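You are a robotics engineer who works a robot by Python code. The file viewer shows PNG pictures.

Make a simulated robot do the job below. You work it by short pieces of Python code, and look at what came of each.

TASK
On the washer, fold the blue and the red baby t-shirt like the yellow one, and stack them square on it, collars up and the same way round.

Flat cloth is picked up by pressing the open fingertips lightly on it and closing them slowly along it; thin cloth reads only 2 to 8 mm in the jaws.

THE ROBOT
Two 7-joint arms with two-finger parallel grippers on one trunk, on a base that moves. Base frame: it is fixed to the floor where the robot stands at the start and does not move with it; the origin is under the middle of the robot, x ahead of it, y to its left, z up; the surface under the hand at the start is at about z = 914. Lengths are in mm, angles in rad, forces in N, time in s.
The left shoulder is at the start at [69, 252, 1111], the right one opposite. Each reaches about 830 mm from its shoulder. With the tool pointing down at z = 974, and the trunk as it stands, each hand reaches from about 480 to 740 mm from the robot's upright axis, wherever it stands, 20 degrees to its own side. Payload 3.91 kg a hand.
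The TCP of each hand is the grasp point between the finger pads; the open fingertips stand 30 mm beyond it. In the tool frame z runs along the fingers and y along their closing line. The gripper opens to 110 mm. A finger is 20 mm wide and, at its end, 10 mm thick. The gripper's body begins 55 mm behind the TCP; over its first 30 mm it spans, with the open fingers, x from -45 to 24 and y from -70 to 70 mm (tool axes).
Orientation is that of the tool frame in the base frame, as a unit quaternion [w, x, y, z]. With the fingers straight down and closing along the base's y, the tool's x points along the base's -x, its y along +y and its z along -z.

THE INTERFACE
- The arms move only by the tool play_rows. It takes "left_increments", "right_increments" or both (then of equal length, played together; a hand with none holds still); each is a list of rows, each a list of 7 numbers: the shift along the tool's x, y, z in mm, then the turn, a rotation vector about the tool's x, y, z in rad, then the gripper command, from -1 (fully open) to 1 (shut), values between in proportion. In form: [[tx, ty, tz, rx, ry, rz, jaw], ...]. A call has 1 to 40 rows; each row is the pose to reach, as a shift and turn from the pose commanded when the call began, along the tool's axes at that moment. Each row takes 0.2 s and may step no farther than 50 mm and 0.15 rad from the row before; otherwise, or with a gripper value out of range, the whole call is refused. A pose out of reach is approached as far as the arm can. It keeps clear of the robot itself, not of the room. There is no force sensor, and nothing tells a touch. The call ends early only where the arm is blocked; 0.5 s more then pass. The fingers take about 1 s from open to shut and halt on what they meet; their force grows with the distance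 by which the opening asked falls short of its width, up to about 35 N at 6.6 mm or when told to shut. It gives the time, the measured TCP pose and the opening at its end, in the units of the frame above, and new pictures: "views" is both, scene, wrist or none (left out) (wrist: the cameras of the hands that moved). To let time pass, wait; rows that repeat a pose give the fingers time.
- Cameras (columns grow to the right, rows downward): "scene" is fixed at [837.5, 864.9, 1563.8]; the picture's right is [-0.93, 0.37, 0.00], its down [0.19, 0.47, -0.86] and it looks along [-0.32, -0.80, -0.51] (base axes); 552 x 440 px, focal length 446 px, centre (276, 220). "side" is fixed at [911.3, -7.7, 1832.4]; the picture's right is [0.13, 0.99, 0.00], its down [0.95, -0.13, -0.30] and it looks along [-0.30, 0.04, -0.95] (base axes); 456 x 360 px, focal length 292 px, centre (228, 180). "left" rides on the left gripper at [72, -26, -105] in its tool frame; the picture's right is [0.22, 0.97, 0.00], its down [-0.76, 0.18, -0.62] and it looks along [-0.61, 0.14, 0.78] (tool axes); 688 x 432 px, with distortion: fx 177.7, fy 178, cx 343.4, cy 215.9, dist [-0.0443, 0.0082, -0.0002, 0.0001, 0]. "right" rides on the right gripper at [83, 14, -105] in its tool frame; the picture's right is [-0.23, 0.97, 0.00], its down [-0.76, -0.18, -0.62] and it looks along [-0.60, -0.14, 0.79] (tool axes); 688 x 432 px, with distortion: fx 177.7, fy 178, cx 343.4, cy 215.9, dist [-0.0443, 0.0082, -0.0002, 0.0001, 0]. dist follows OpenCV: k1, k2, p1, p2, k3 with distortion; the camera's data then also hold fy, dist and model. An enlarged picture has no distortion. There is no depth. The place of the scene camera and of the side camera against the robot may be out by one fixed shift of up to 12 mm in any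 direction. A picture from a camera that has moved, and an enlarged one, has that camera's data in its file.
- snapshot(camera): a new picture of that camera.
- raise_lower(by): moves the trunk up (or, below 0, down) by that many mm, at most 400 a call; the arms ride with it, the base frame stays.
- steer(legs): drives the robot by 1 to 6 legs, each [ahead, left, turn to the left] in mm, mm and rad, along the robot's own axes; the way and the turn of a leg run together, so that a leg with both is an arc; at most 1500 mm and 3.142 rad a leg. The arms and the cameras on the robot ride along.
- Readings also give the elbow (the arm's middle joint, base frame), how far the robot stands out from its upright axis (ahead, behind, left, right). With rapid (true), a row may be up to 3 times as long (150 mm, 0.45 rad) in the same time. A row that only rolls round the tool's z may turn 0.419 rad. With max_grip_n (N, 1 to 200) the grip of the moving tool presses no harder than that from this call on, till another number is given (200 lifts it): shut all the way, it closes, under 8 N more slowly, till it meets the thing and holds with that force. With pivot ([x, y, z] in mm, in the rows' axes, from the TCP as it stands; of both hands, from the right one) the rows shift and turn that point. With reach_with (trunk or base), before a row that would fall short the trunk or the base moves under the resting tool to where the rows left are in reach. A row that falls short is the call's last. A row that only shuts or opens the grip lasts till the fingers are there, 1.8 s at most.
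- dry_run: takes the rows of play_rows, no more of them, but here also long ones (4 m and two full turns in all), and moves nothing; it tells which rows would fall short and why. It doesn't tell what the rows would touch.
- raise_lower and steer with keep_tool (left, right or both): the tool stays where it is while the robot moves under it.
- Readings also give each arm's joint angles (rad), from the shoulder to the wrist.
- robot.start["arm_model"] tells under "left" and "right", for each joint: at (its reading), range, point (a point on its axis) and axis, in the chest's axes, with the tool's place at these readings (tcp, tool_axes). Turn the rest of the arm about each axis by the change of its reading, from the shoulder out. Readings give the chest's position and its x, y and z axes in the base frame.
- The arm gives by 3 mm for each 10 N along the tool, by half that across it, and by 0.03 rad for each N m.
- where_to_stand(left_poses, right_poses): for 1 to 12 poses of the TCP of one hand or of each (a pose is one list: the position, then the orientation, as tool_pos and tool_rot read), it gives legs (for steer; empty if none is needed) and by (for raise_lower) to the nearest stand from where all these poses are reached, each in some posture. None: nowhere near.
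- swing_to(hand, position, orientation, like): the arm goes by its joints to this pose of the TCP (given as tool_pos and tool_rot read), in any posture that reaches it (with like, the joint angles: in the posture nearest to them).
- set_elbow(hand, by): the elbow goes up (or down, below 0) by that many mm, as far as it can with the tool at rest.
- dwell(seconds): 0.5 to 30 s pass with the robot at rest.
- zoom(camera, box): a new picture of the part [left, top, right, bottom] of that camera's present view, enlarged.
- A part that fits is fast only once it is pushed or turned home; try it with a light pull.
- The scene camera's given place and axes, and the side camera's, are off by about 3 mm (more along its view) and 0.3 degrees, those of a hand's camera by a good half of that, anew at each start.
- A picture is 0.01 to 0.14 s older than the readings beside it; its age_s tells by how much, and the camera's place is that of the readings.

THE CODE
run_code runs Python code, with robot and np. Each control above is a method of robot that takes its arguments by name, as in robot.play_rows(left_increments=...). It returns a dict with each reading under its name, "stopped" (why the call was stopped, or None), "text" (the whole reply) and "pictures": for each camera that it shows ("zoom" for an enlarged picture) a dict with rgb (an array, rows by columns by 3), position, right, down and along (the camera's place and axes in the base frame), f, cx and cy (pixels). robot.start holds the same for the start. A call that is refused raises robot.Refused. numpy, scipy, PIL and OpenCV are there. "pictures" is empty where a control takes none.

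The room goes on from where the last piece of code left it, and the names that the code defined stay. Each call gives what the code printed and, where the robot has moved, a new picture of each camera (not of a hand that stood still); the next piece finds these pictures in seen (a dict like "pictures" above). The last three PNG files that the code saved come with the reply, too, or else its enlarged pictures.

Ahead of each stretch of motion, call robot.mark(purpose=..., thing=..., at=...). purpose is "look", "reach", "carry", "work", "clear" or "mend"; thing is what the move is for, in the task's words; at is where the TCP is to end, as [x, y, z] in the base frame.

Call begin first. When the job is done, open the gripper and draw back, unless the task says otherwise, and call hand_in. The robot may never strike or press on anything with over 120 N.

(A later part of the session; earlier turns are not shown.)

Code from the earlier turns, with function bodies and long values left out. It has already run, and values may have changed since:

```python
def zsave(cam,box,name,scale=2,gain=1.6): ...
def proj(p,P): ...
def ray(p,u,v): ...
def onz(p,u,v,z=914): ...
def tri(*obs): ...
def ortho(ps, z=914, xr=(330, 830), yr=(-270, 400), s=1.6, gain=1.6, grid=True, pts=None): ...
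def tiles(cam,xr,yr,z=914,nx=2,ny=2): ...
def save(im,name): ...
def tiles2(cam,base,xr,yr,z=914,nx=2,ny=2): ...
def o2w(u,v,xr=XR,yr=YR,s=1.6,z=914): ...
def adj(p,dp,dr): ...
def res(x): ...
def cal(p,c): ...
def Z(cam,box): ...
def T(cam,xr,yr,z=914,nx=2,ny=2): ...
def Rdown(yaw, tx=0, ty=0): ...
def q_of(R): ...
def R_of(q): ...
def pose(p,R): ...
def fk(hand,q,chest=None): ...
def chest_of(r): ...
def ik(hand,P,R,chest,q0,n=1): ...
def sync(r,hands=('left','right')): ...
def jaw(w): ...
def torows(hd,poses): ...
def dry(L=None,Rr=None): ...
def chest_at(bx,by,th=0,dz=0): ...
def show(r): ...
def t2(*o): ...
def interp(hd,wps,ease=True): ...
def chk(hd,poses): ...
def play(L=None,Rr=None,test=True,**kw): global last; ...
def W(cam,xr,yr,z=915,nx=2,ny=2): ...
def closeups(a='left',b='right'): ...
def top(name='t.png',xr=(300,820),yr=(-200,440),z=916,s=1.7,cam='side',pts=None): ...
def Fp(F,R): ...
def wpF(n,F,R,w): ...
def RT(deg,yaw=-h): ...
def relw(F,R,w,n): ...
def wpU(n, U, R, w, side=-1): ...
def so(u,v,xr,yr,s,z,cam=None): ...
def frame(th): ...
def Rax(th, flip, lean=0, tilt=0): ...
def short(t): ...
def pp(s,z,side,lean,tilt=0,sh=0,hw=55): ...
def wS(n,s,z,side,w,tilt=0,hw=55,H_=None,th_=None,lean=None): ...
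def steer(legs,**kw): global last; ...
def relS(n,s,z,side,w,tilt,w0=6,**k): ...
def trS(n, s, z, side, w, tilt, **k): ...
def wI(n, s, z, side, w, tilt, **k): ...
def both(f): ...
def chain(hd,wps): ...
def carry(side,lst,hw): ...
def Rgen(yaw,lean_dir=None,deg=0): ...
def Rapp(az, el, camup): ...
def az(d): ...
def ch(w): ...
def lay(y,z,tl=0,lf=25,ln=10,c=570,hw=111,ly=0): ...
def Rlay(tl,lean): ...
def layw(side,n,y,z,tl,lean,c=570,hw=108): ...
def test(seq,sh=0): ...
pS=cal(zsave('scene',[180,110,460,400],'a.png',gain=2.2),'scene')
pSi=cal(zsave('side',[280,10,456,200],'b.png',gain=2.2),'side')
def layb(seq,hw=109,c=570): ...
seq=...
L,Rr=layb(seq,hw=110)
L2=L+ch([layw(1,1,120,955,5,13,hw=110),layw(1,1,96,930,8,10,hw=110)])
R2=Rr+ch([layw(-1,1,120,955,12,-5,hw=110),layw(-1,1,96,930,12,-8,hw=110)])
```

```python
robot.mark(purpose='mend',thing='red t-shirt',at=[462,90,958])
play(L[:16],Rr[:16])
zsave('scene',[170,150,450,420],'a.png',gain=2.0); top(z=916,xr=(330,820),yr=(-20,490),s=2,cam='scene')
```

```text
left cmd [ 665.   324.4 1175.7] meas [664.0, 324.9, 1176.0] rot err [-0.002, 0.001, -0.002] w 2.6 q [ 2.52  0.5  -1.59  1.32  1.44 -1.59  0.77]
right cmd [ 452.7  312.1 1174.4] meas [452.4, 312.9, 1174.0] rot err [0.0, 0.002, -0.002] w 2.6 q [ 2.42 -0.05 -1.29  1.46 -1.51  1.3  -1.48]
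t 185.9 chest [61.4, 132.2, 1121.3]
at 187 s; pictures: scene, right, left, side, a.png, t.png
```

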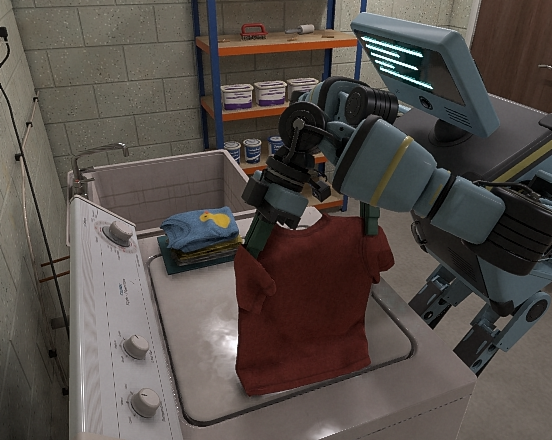

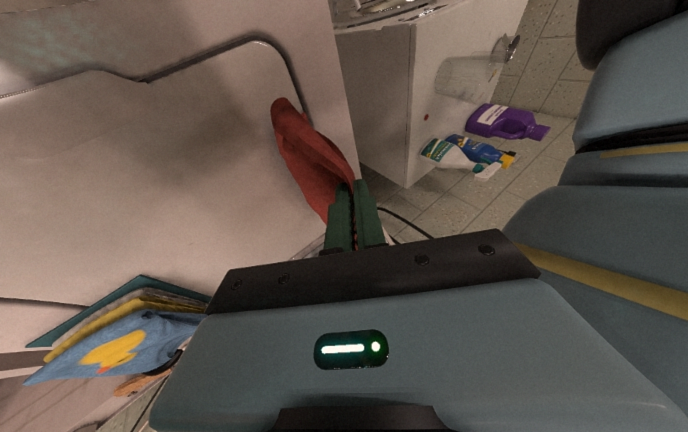

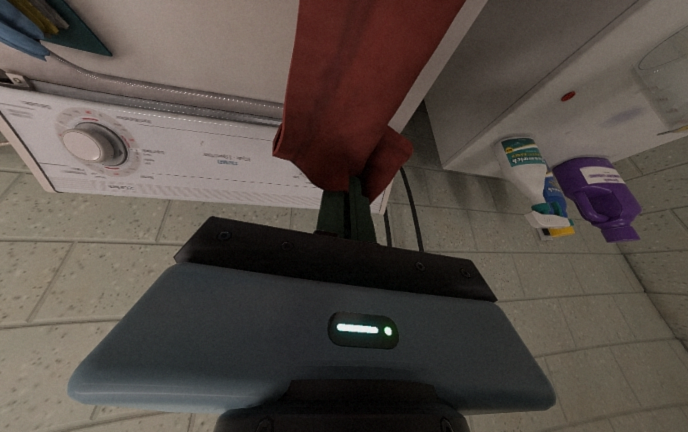

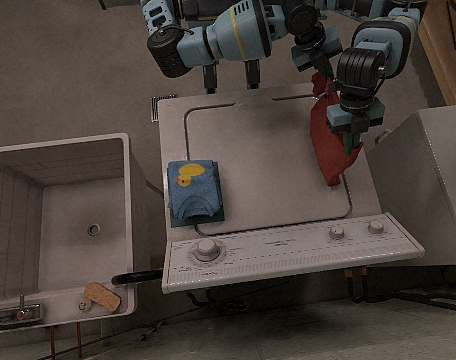

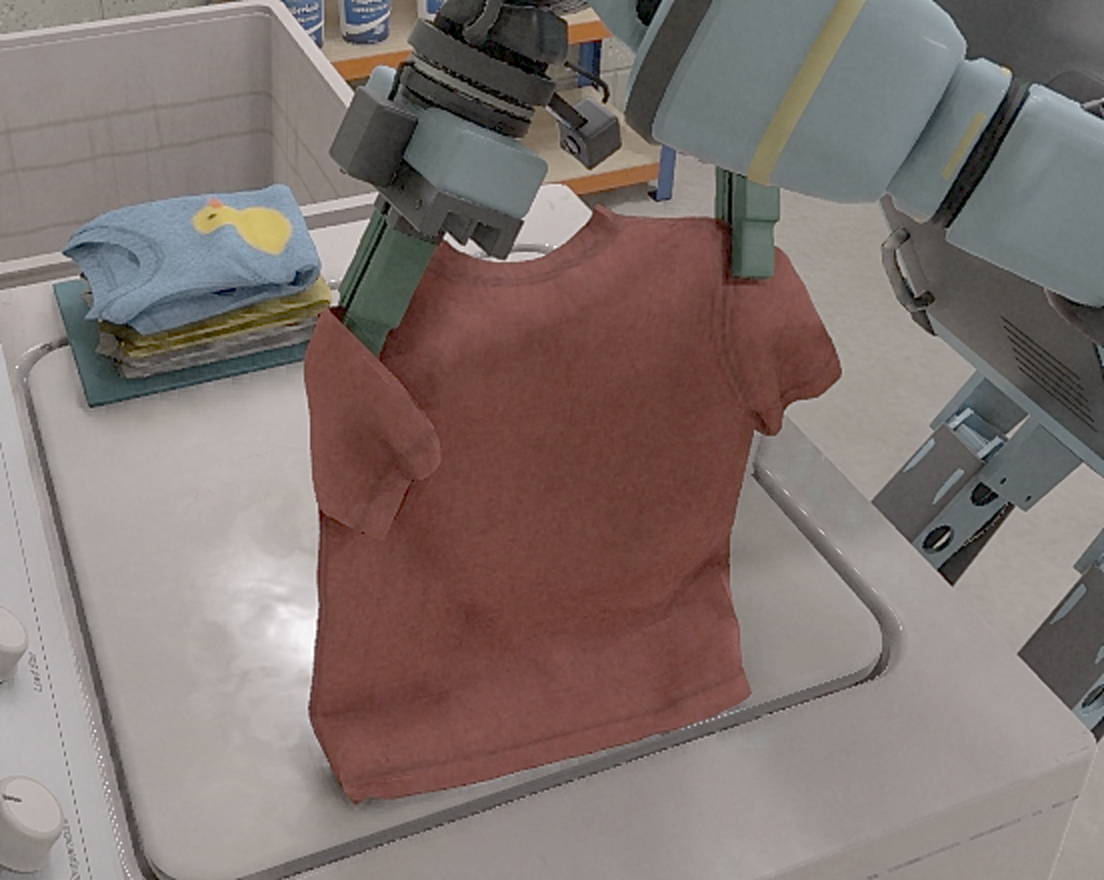

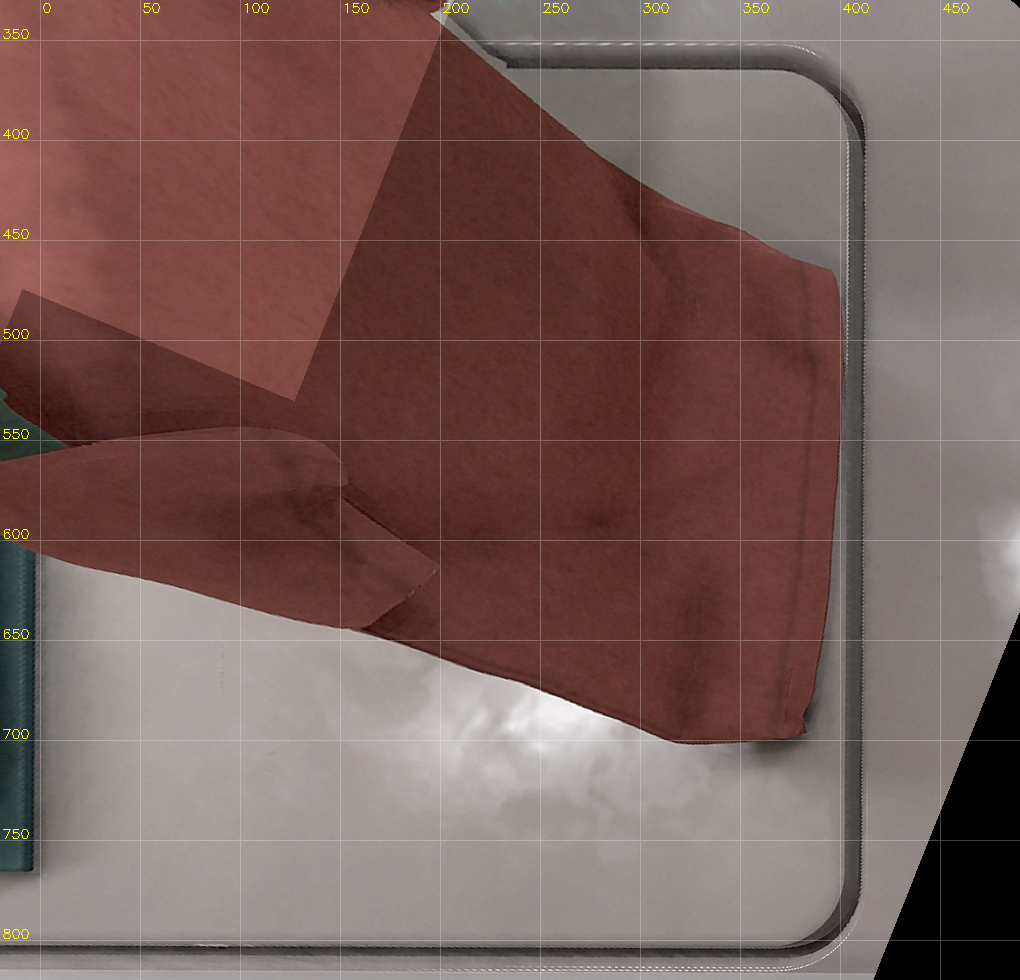

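```python
zsave('side',[285,60,385,195],'a.png',gain=2.4); zsave('right',[250,80,400,240],'b.png',gain=2.4); zsave('scene',[320,260,400,385],'c.png',gain=2.4);
```

```text
at 187 s; pictures: a.png, b.png, c.png
```

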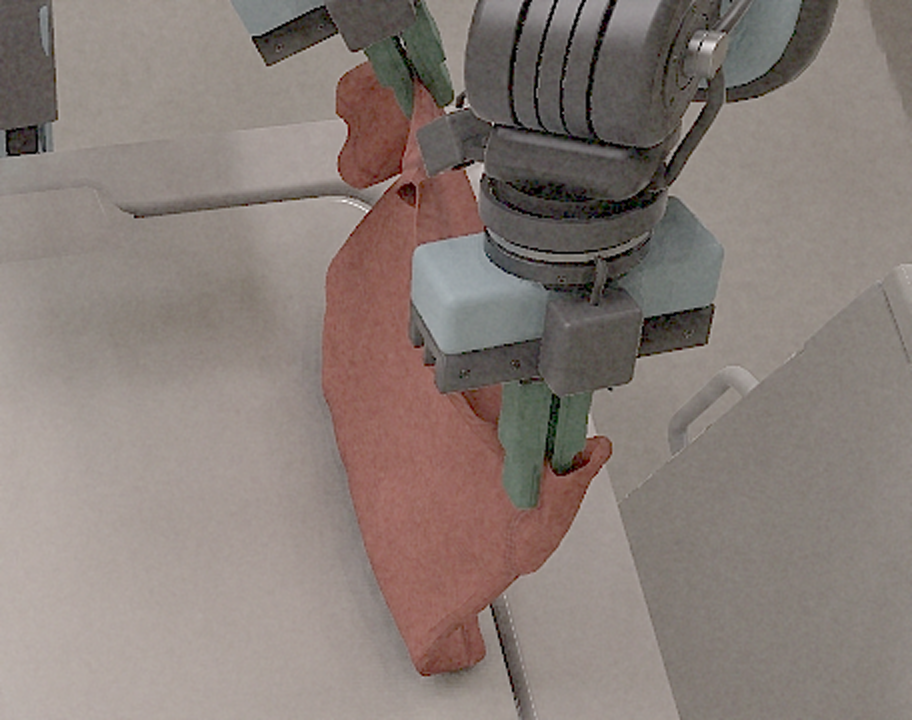

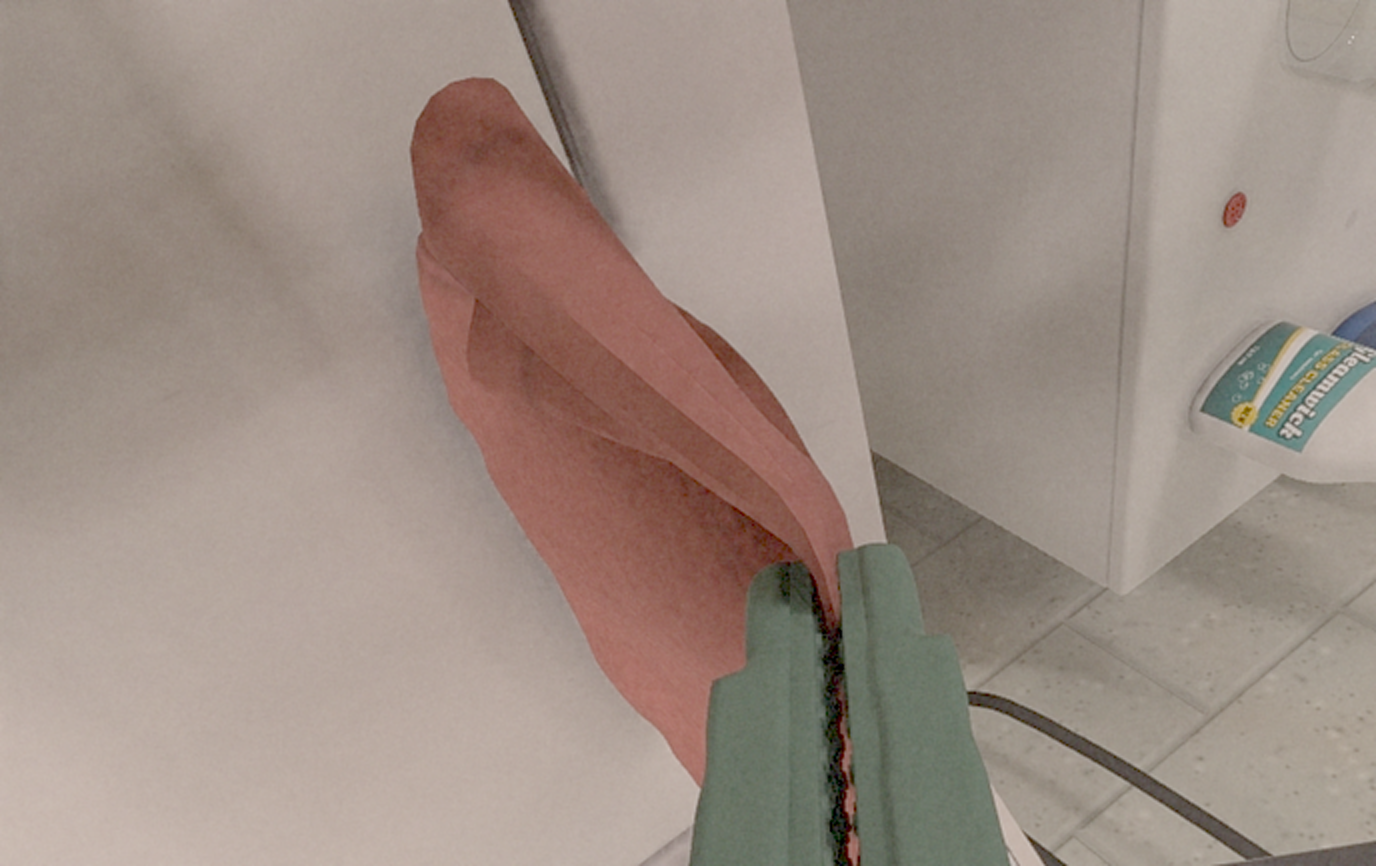

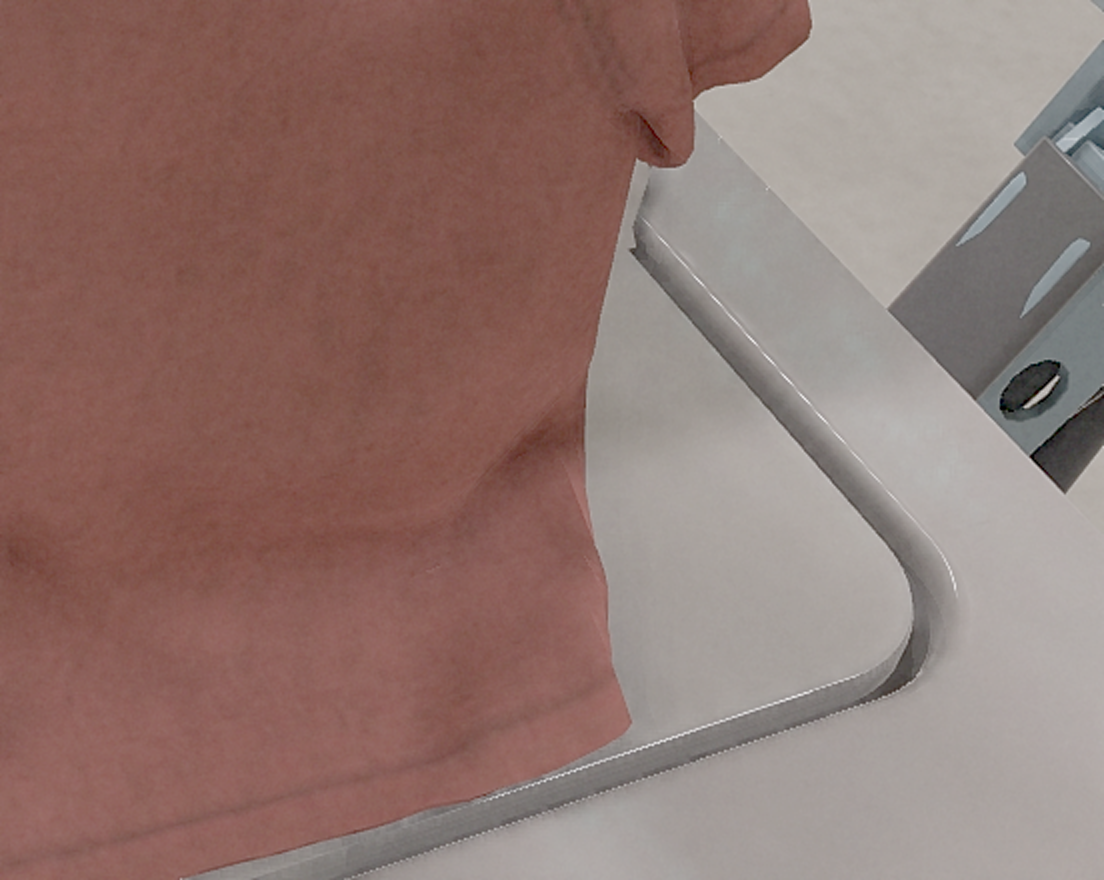

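```python
L,Rr=layb([(3,272,1098,5,27,24,10),(3,212,1042,2,23,17,4),(3,158,992,2,19,13,-3)],hw=110)
robot.mark(purpose='carry',thing='red t-shirt',at=[462,90,958])
play(L,Rr)
zsave('scene',[170,180,420,420],'a.png',gain=2.0); top(z=916,xr=(330,820),yr=(-20,490),s=2); zsave('right',[220,40,520,260],'c.png',gain=2.2);
```

```text
left cmd [ 670.2  157.  1020.3] meas [669.6, 156.5, 1020.0] rot err [-0.0, -0.006, -0.0] w 2.6 q [ 2.27  0.12 -1.62  1.08  1.45 -1.48  0.98]
right cmd [ 461.6  151.3 1021.2] meas [461.8, 151.8, 1021.0] rot err [-0.004, -0.0, 0.002] w 2.6 q [ 2.21  0.27 -1.44  1.7  -1.34  1.5  -1.72]
t 189.3 chest [61.7, 132.0, 1120.9]
at 190 s; pictures: scene, right, left, side, a.png, t.png, c.png
```

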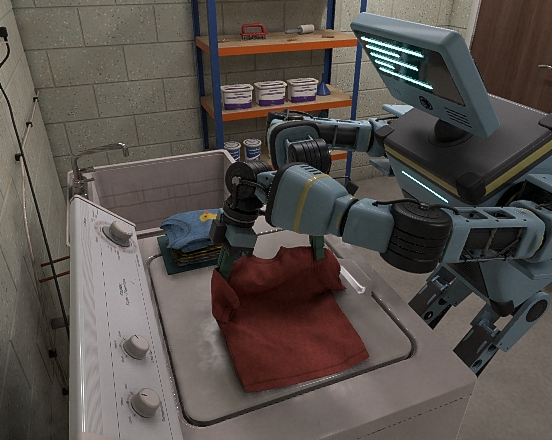

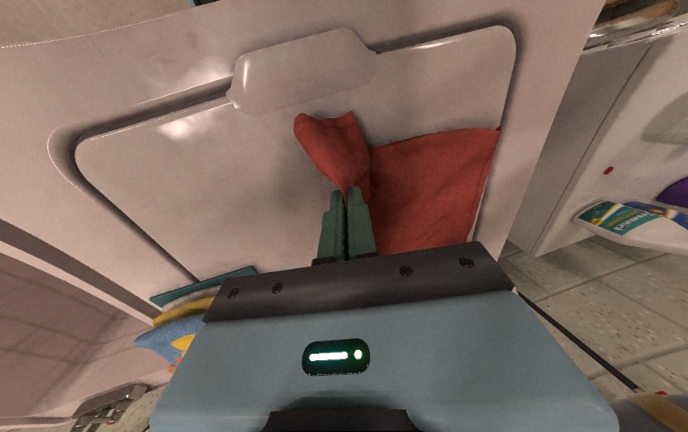

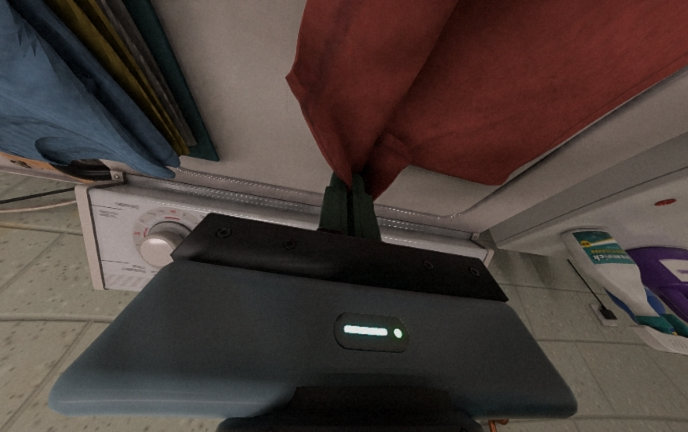

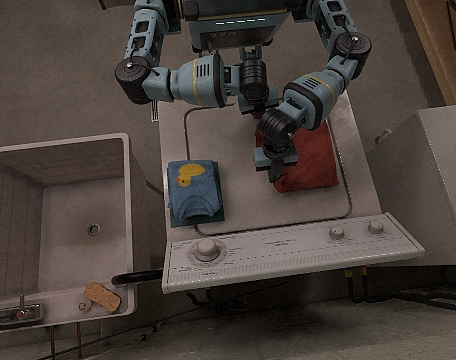

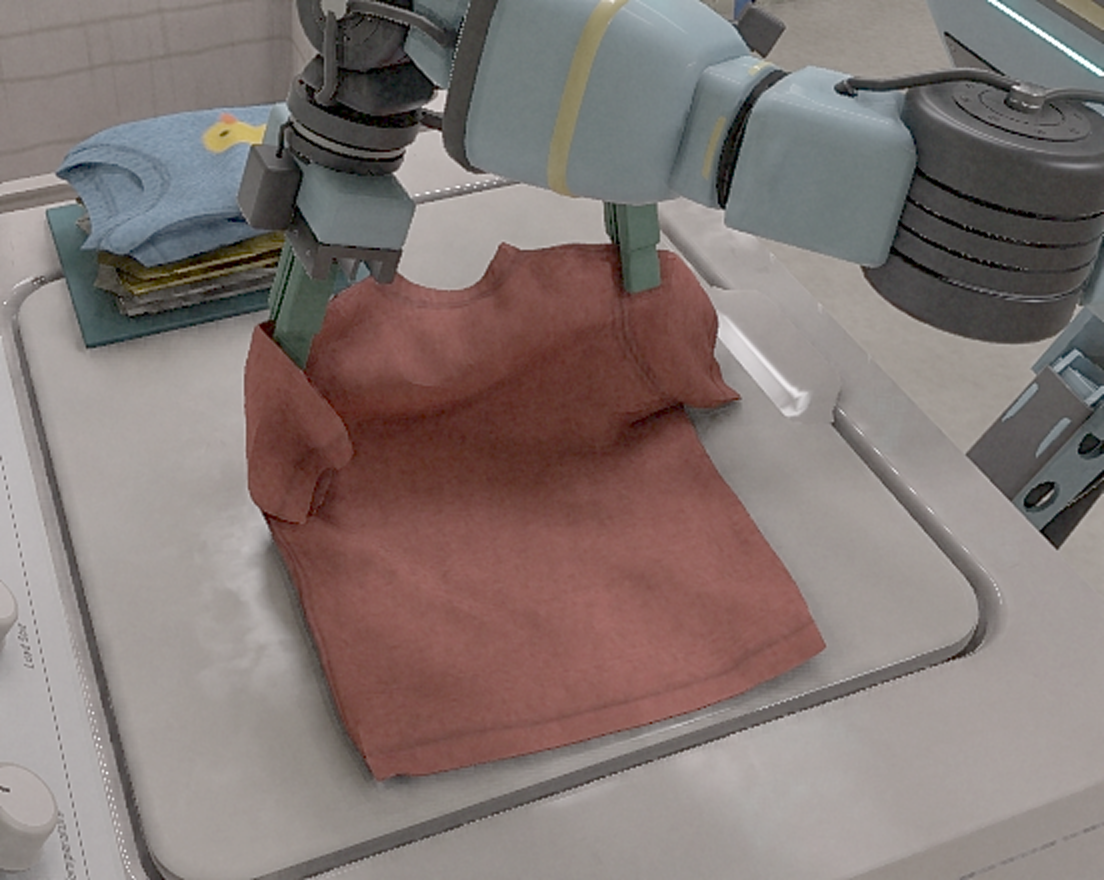

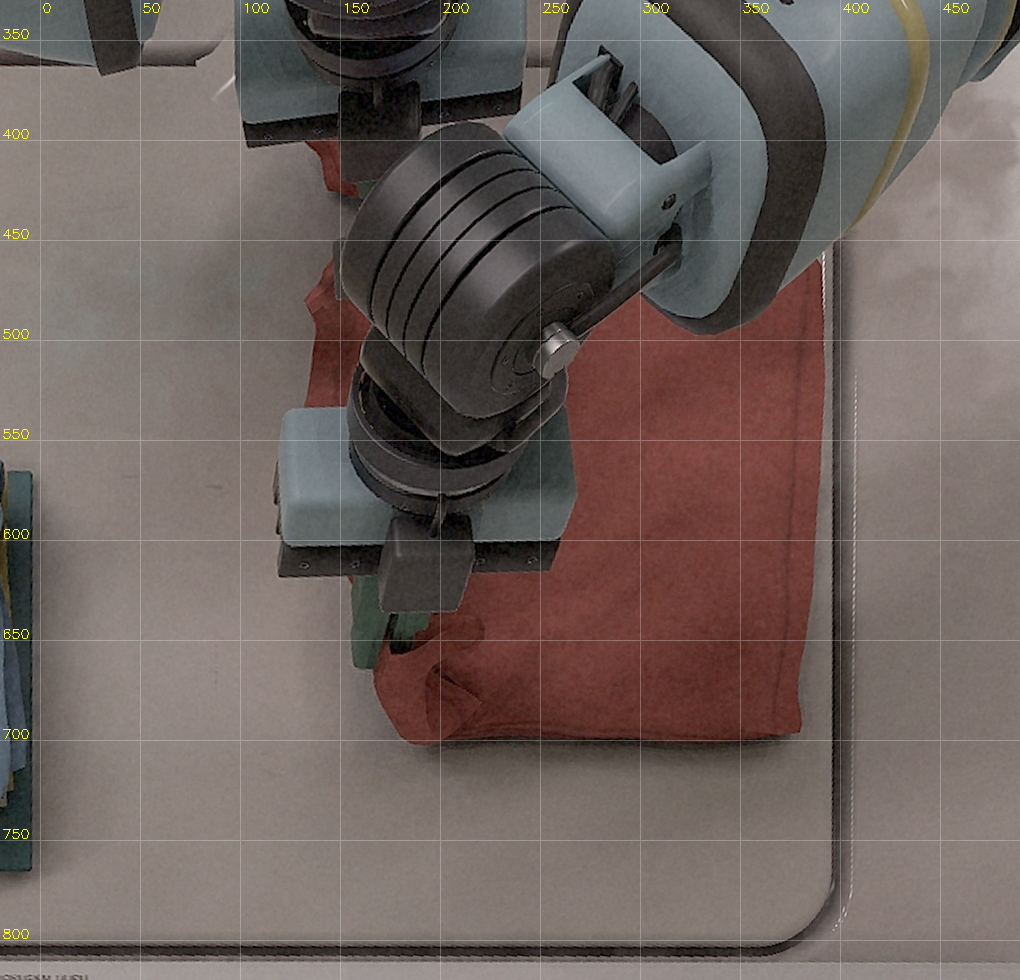

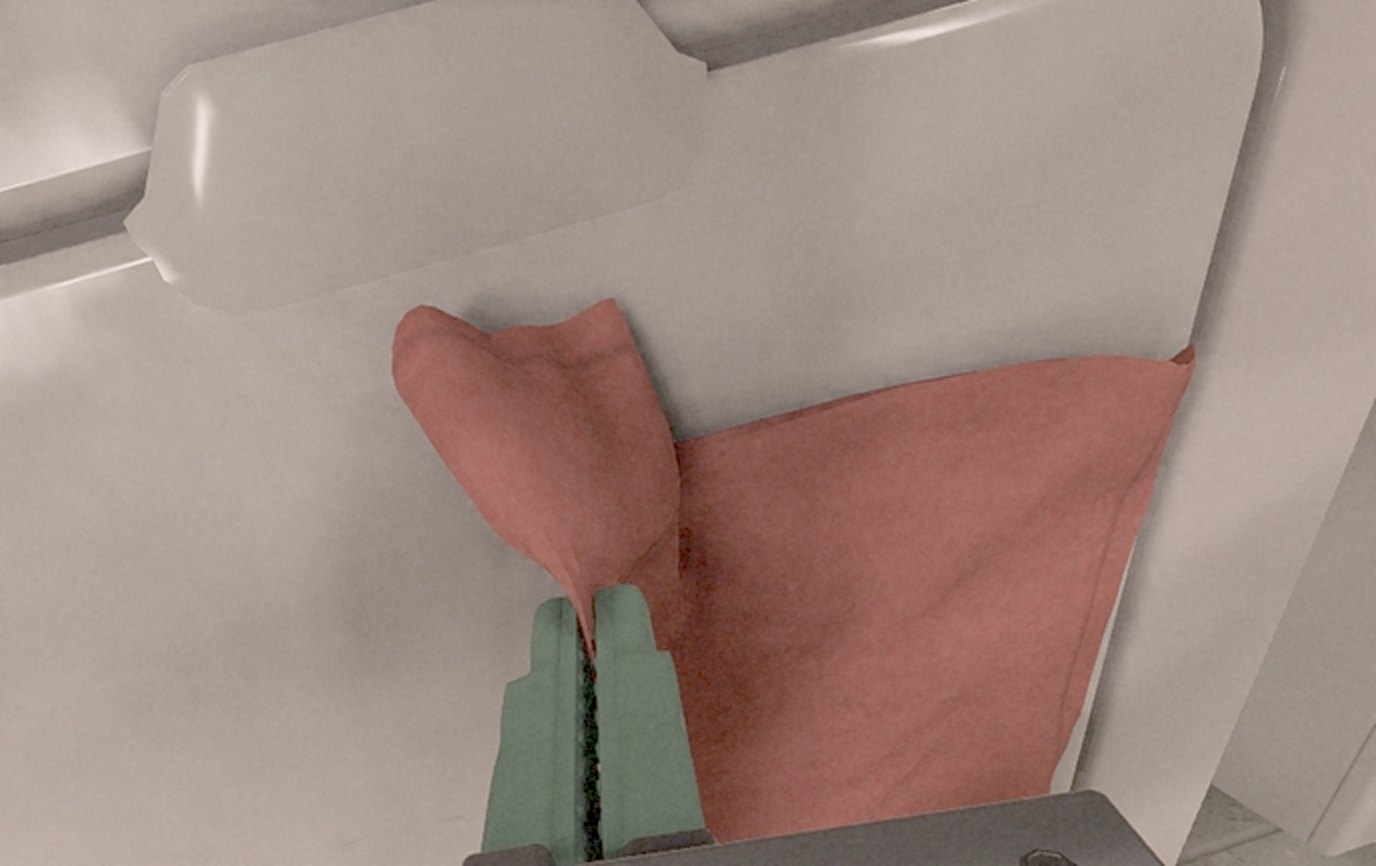

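```python
top('t.png',xr=(330,820),yr=(-200,440),z=916,s=1.7)
p=zsave('scene',[130,100,430,340],'s.png')
closeups()
```

```text
at 190 s; pictures: t.png, s.png, w.png
```

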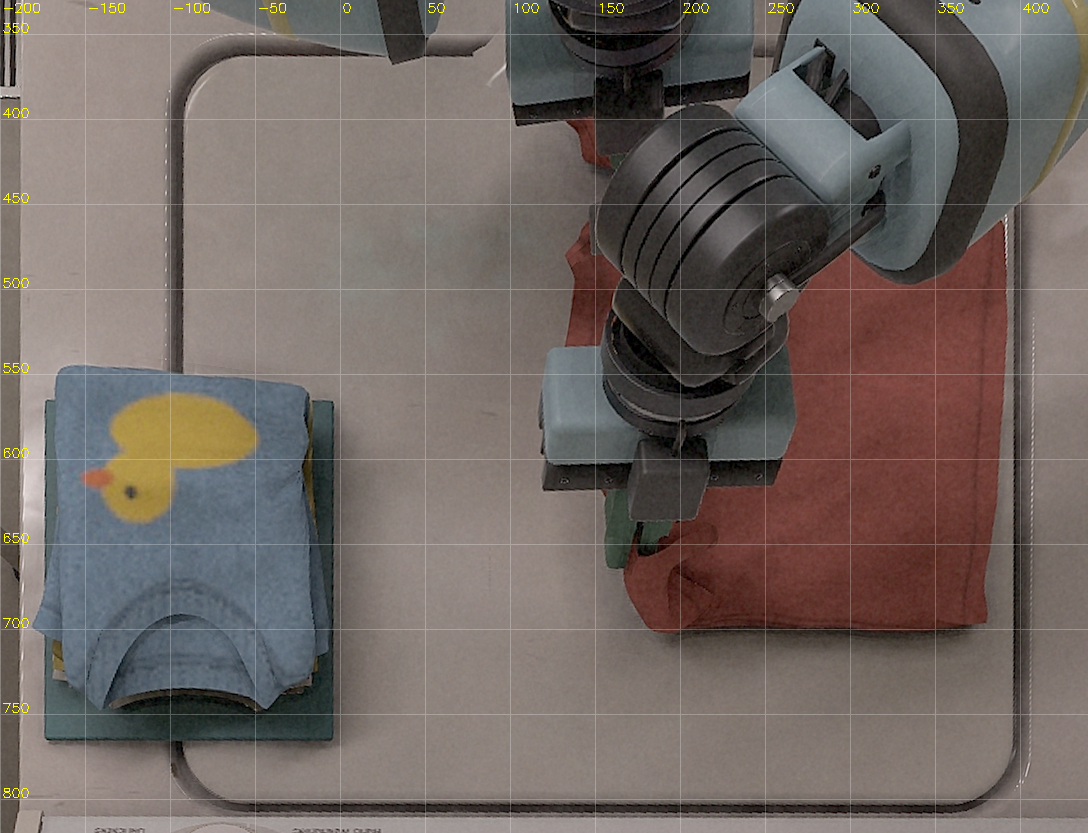

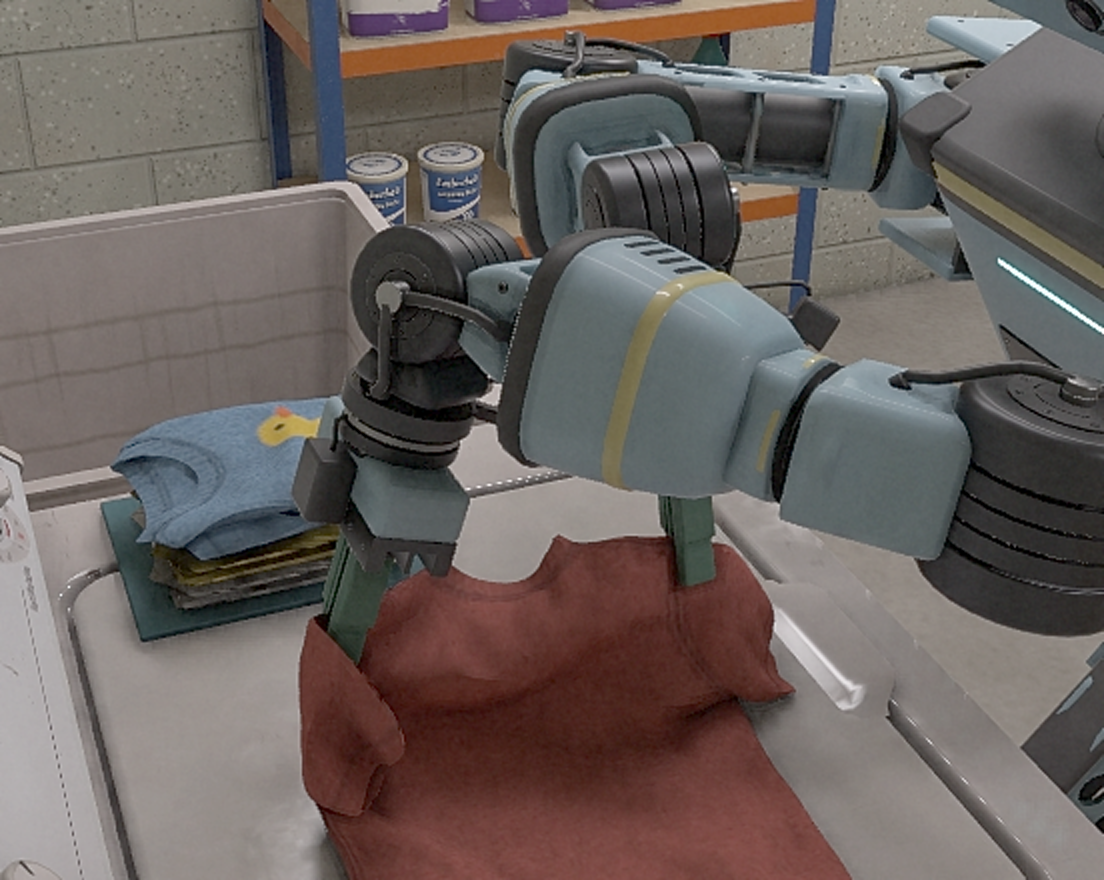

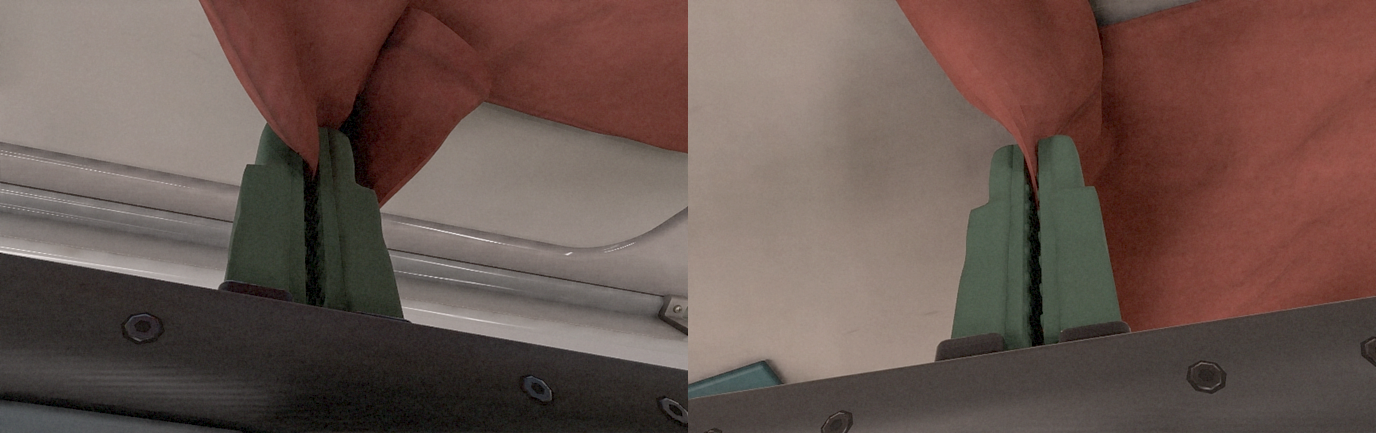

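```python
robot.mark(purpose="carry",thing="red baby t-shirt",at=[570,95,958])
L,Rr=layb([(3,122,957,5,16,12,-4),(3,96,931,8,15,12,-7)],hw=110)
play(L,Rr)
top('t.png',xr=(330,820),yr=(-200,440),z=916,s=1.7)
p=zsave('scene',[130,130,430,370],'s.png')
closeups()
```

```text
left cmd [672.2  92.  959.7] meas [672.2, 92.0, 960.0] rot err [-0.002, 0.001, -0.002] w 2.6 q [ 2.16 -0.21 -1.66  0.63  1.42 -1.51  0.84]
right cmd [463.7  89.8 960.1] meas [464.1, 89.8, 960.0] rot err [-0.003, -0.002, 0.003] w 2.6 q [ 2.09  0.44 -1.49  1.79 -1.37  1.48 -1.82]
t 191.3 chest [61.6, 132.1, 1120.9]
at 191 s; pictures: scene, right, left, side, t.png, s.png, w.png
```

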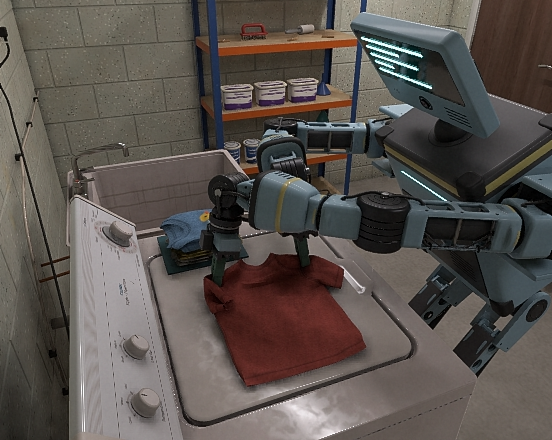

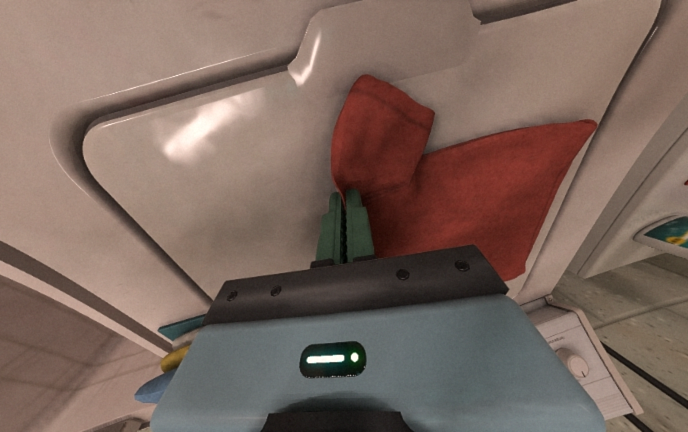

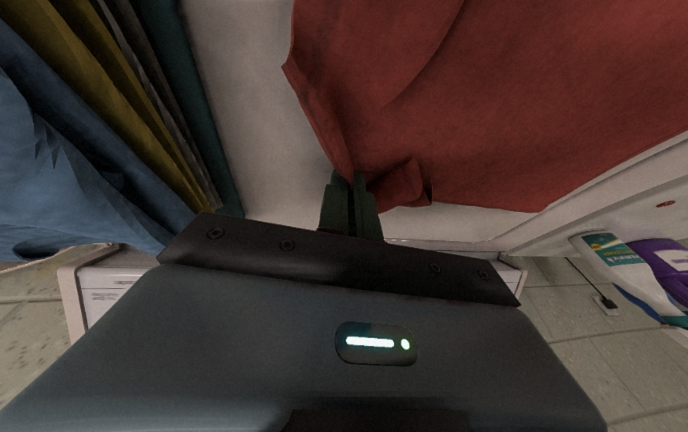

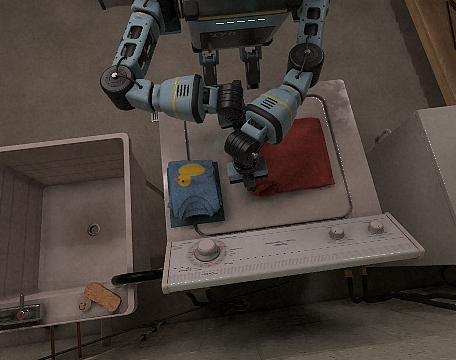

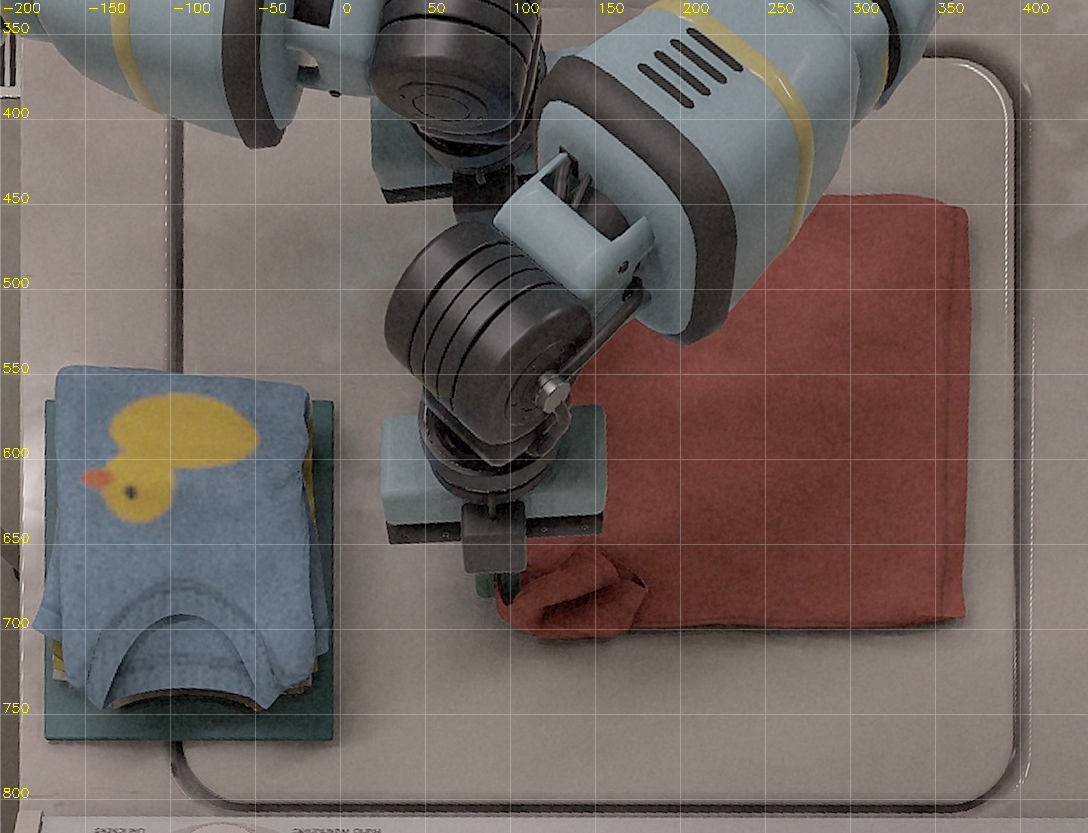

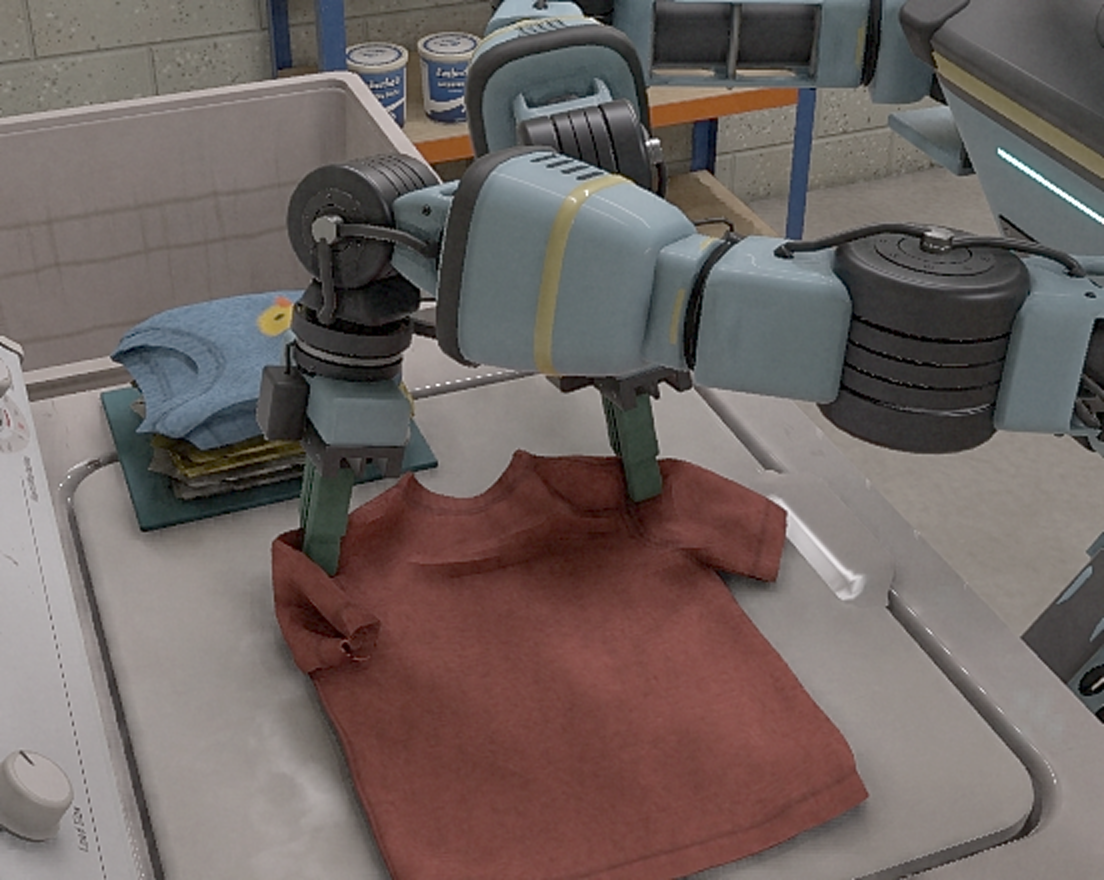

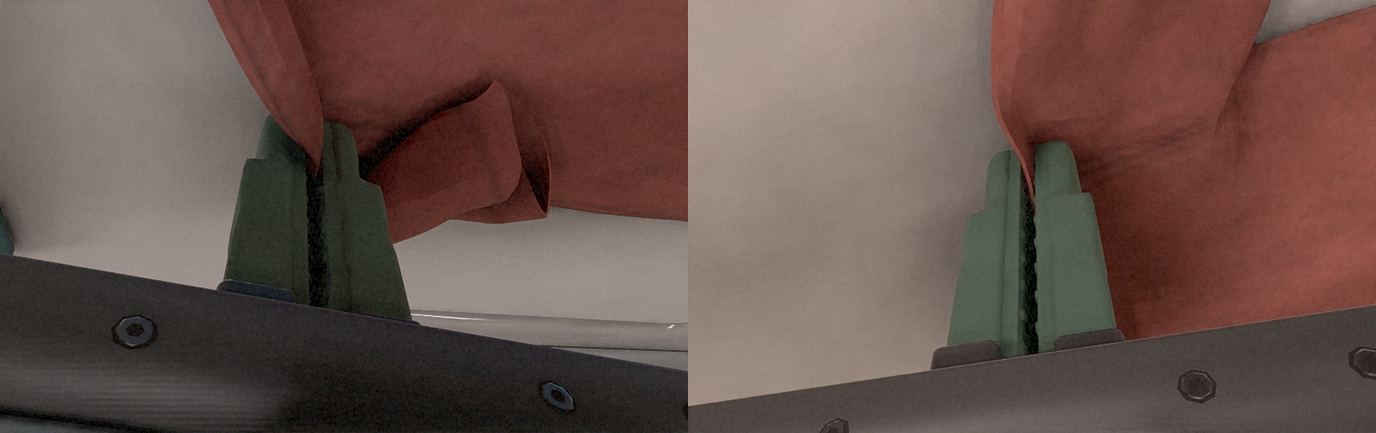

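```python
robot.mark(purpose="clear",thing="red baby t-shirt",at=[570,110,1010])
RL=Rlay(8,15); RR=Rlay(12,-7)
L=interp('left',[wpF(3,(680,96,928),RL,34),wpF(4,(676,104,985),Rlay(3,14),34)])
Rr=interp('right',[wpF(3,(460,92,928),RR,40),wpF(4,(450,96,985),Rlay(5,-3),36)])
play(L,Rr)
top('t.png',xr=(330,820),yr=(-200,440),z=916,s=1.7)
p=zsave('scene',[160,200,400,392],'s.png')
```

```text
left cmd [ 668.7  102.5 1014.1] meas [668.9, 102.8, 1014.1] rot err [0.0, -0.0, -0.002] w 34.0 q [ 2.25 -0.12 -1.61  0.73  1.51 -1.54  0.86]
right cmd [ 451.6   93.4 1014.8] meas [451.5, 93.4, 1015.0] rot err [-0.003, -0.0, -0.0] w 39.9 q [ 2.22  0.38 -1.47  1.8  -1.34  1.62 -1.71]
t 193.2 chest [61.6, 131.9, 1121.4]
at 193 s; pictures: scene, right, left, side, t.png, s.png
```

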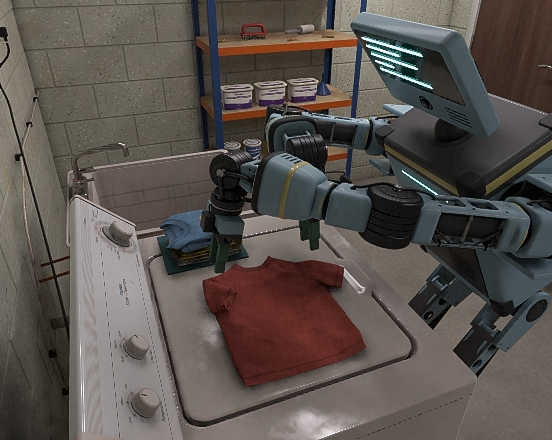

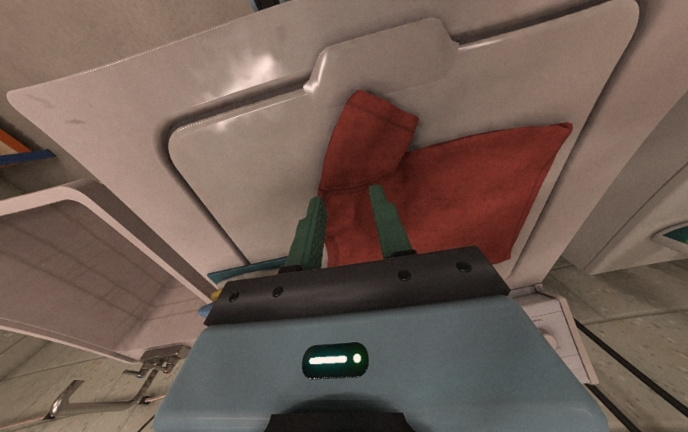

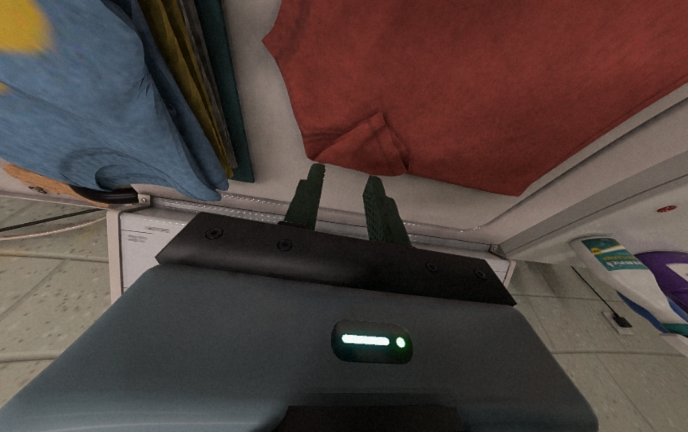

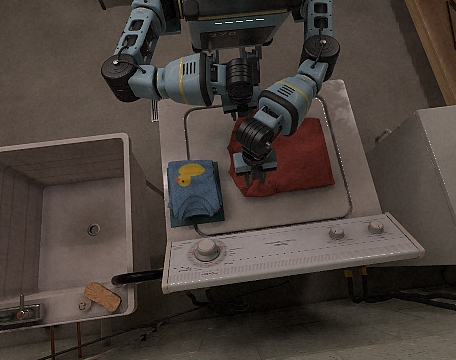

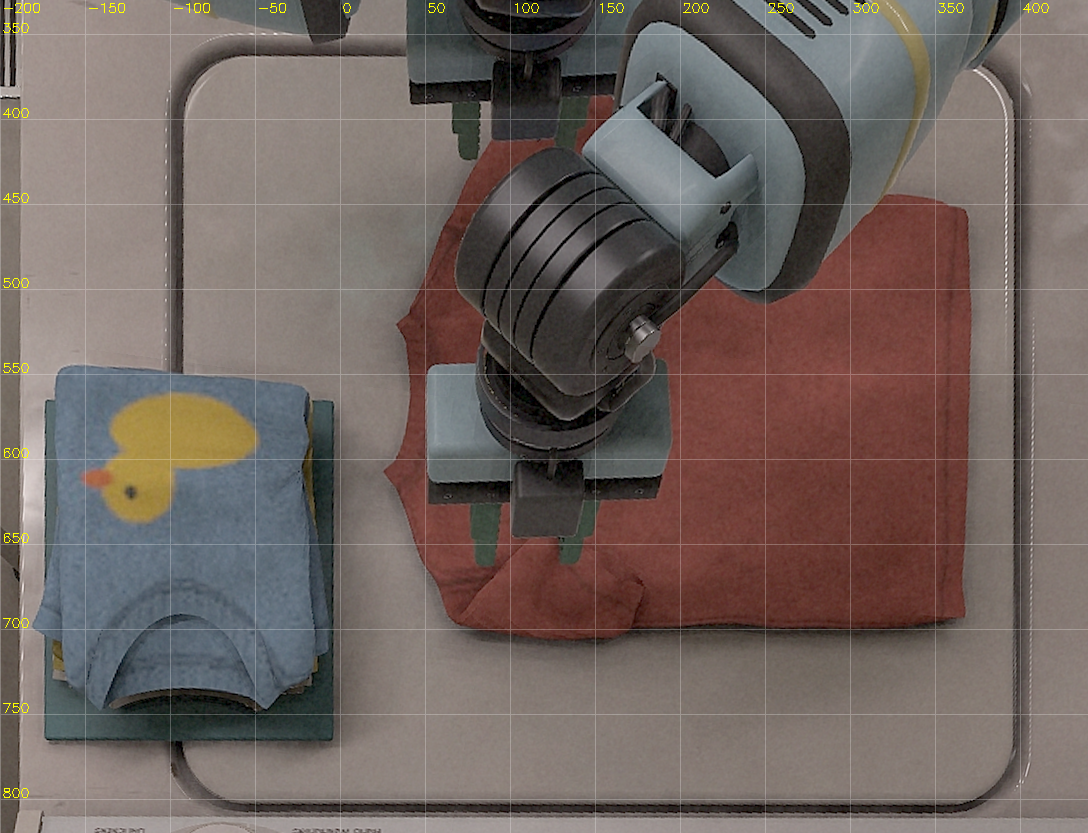

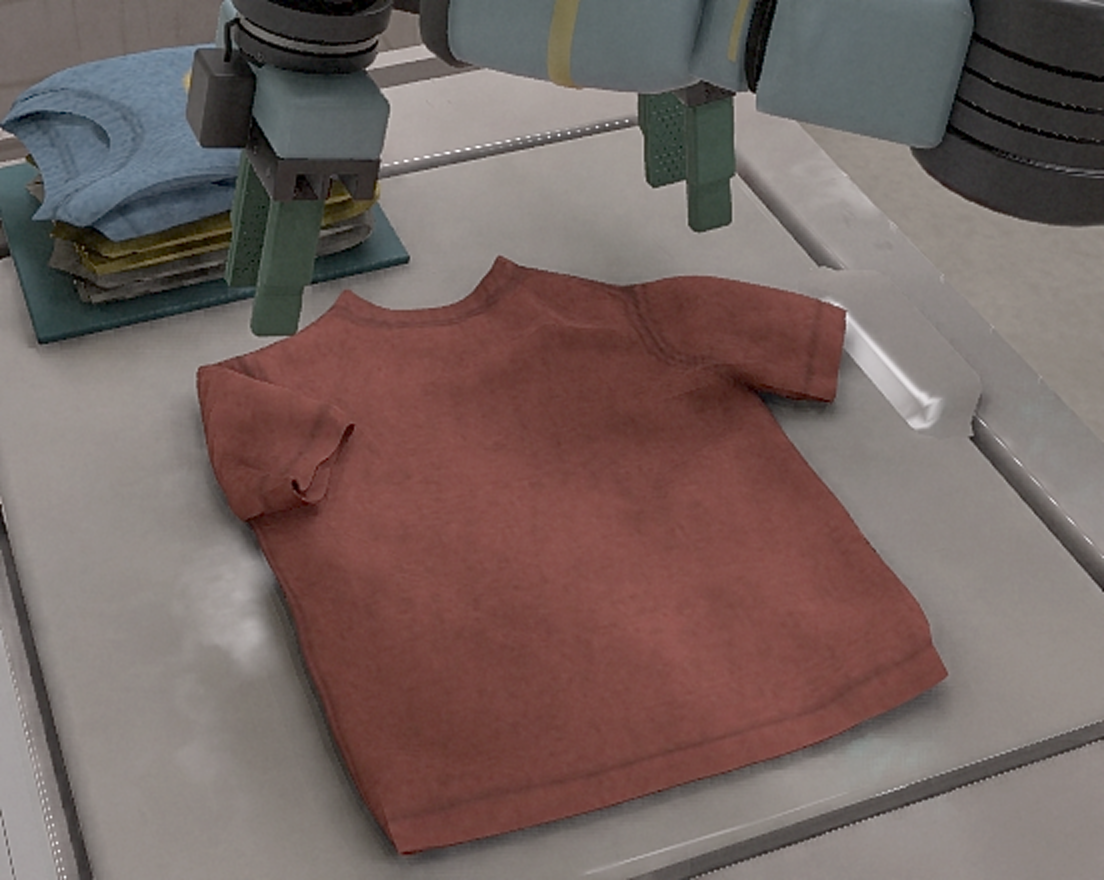

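```python
xr=(340,760); yr=(-10,400)
ps=W('right',(340,600),yr,915,2,3); save(ortho(ps,z=915,xr=xr,yr=yr,s=2.2),'wr.png')
ps=W('left',(480,760),yr,915,2,3); save(ortho(ps,z=915,xr=xr,yr=yr,s=2.2),'wl.png')
top('t.png',xr=xr,yr=yr,z=916,s=2.2,cam='scene')
```

```text
at 193 s; pictures: wr.png, wl.png, t.png
```

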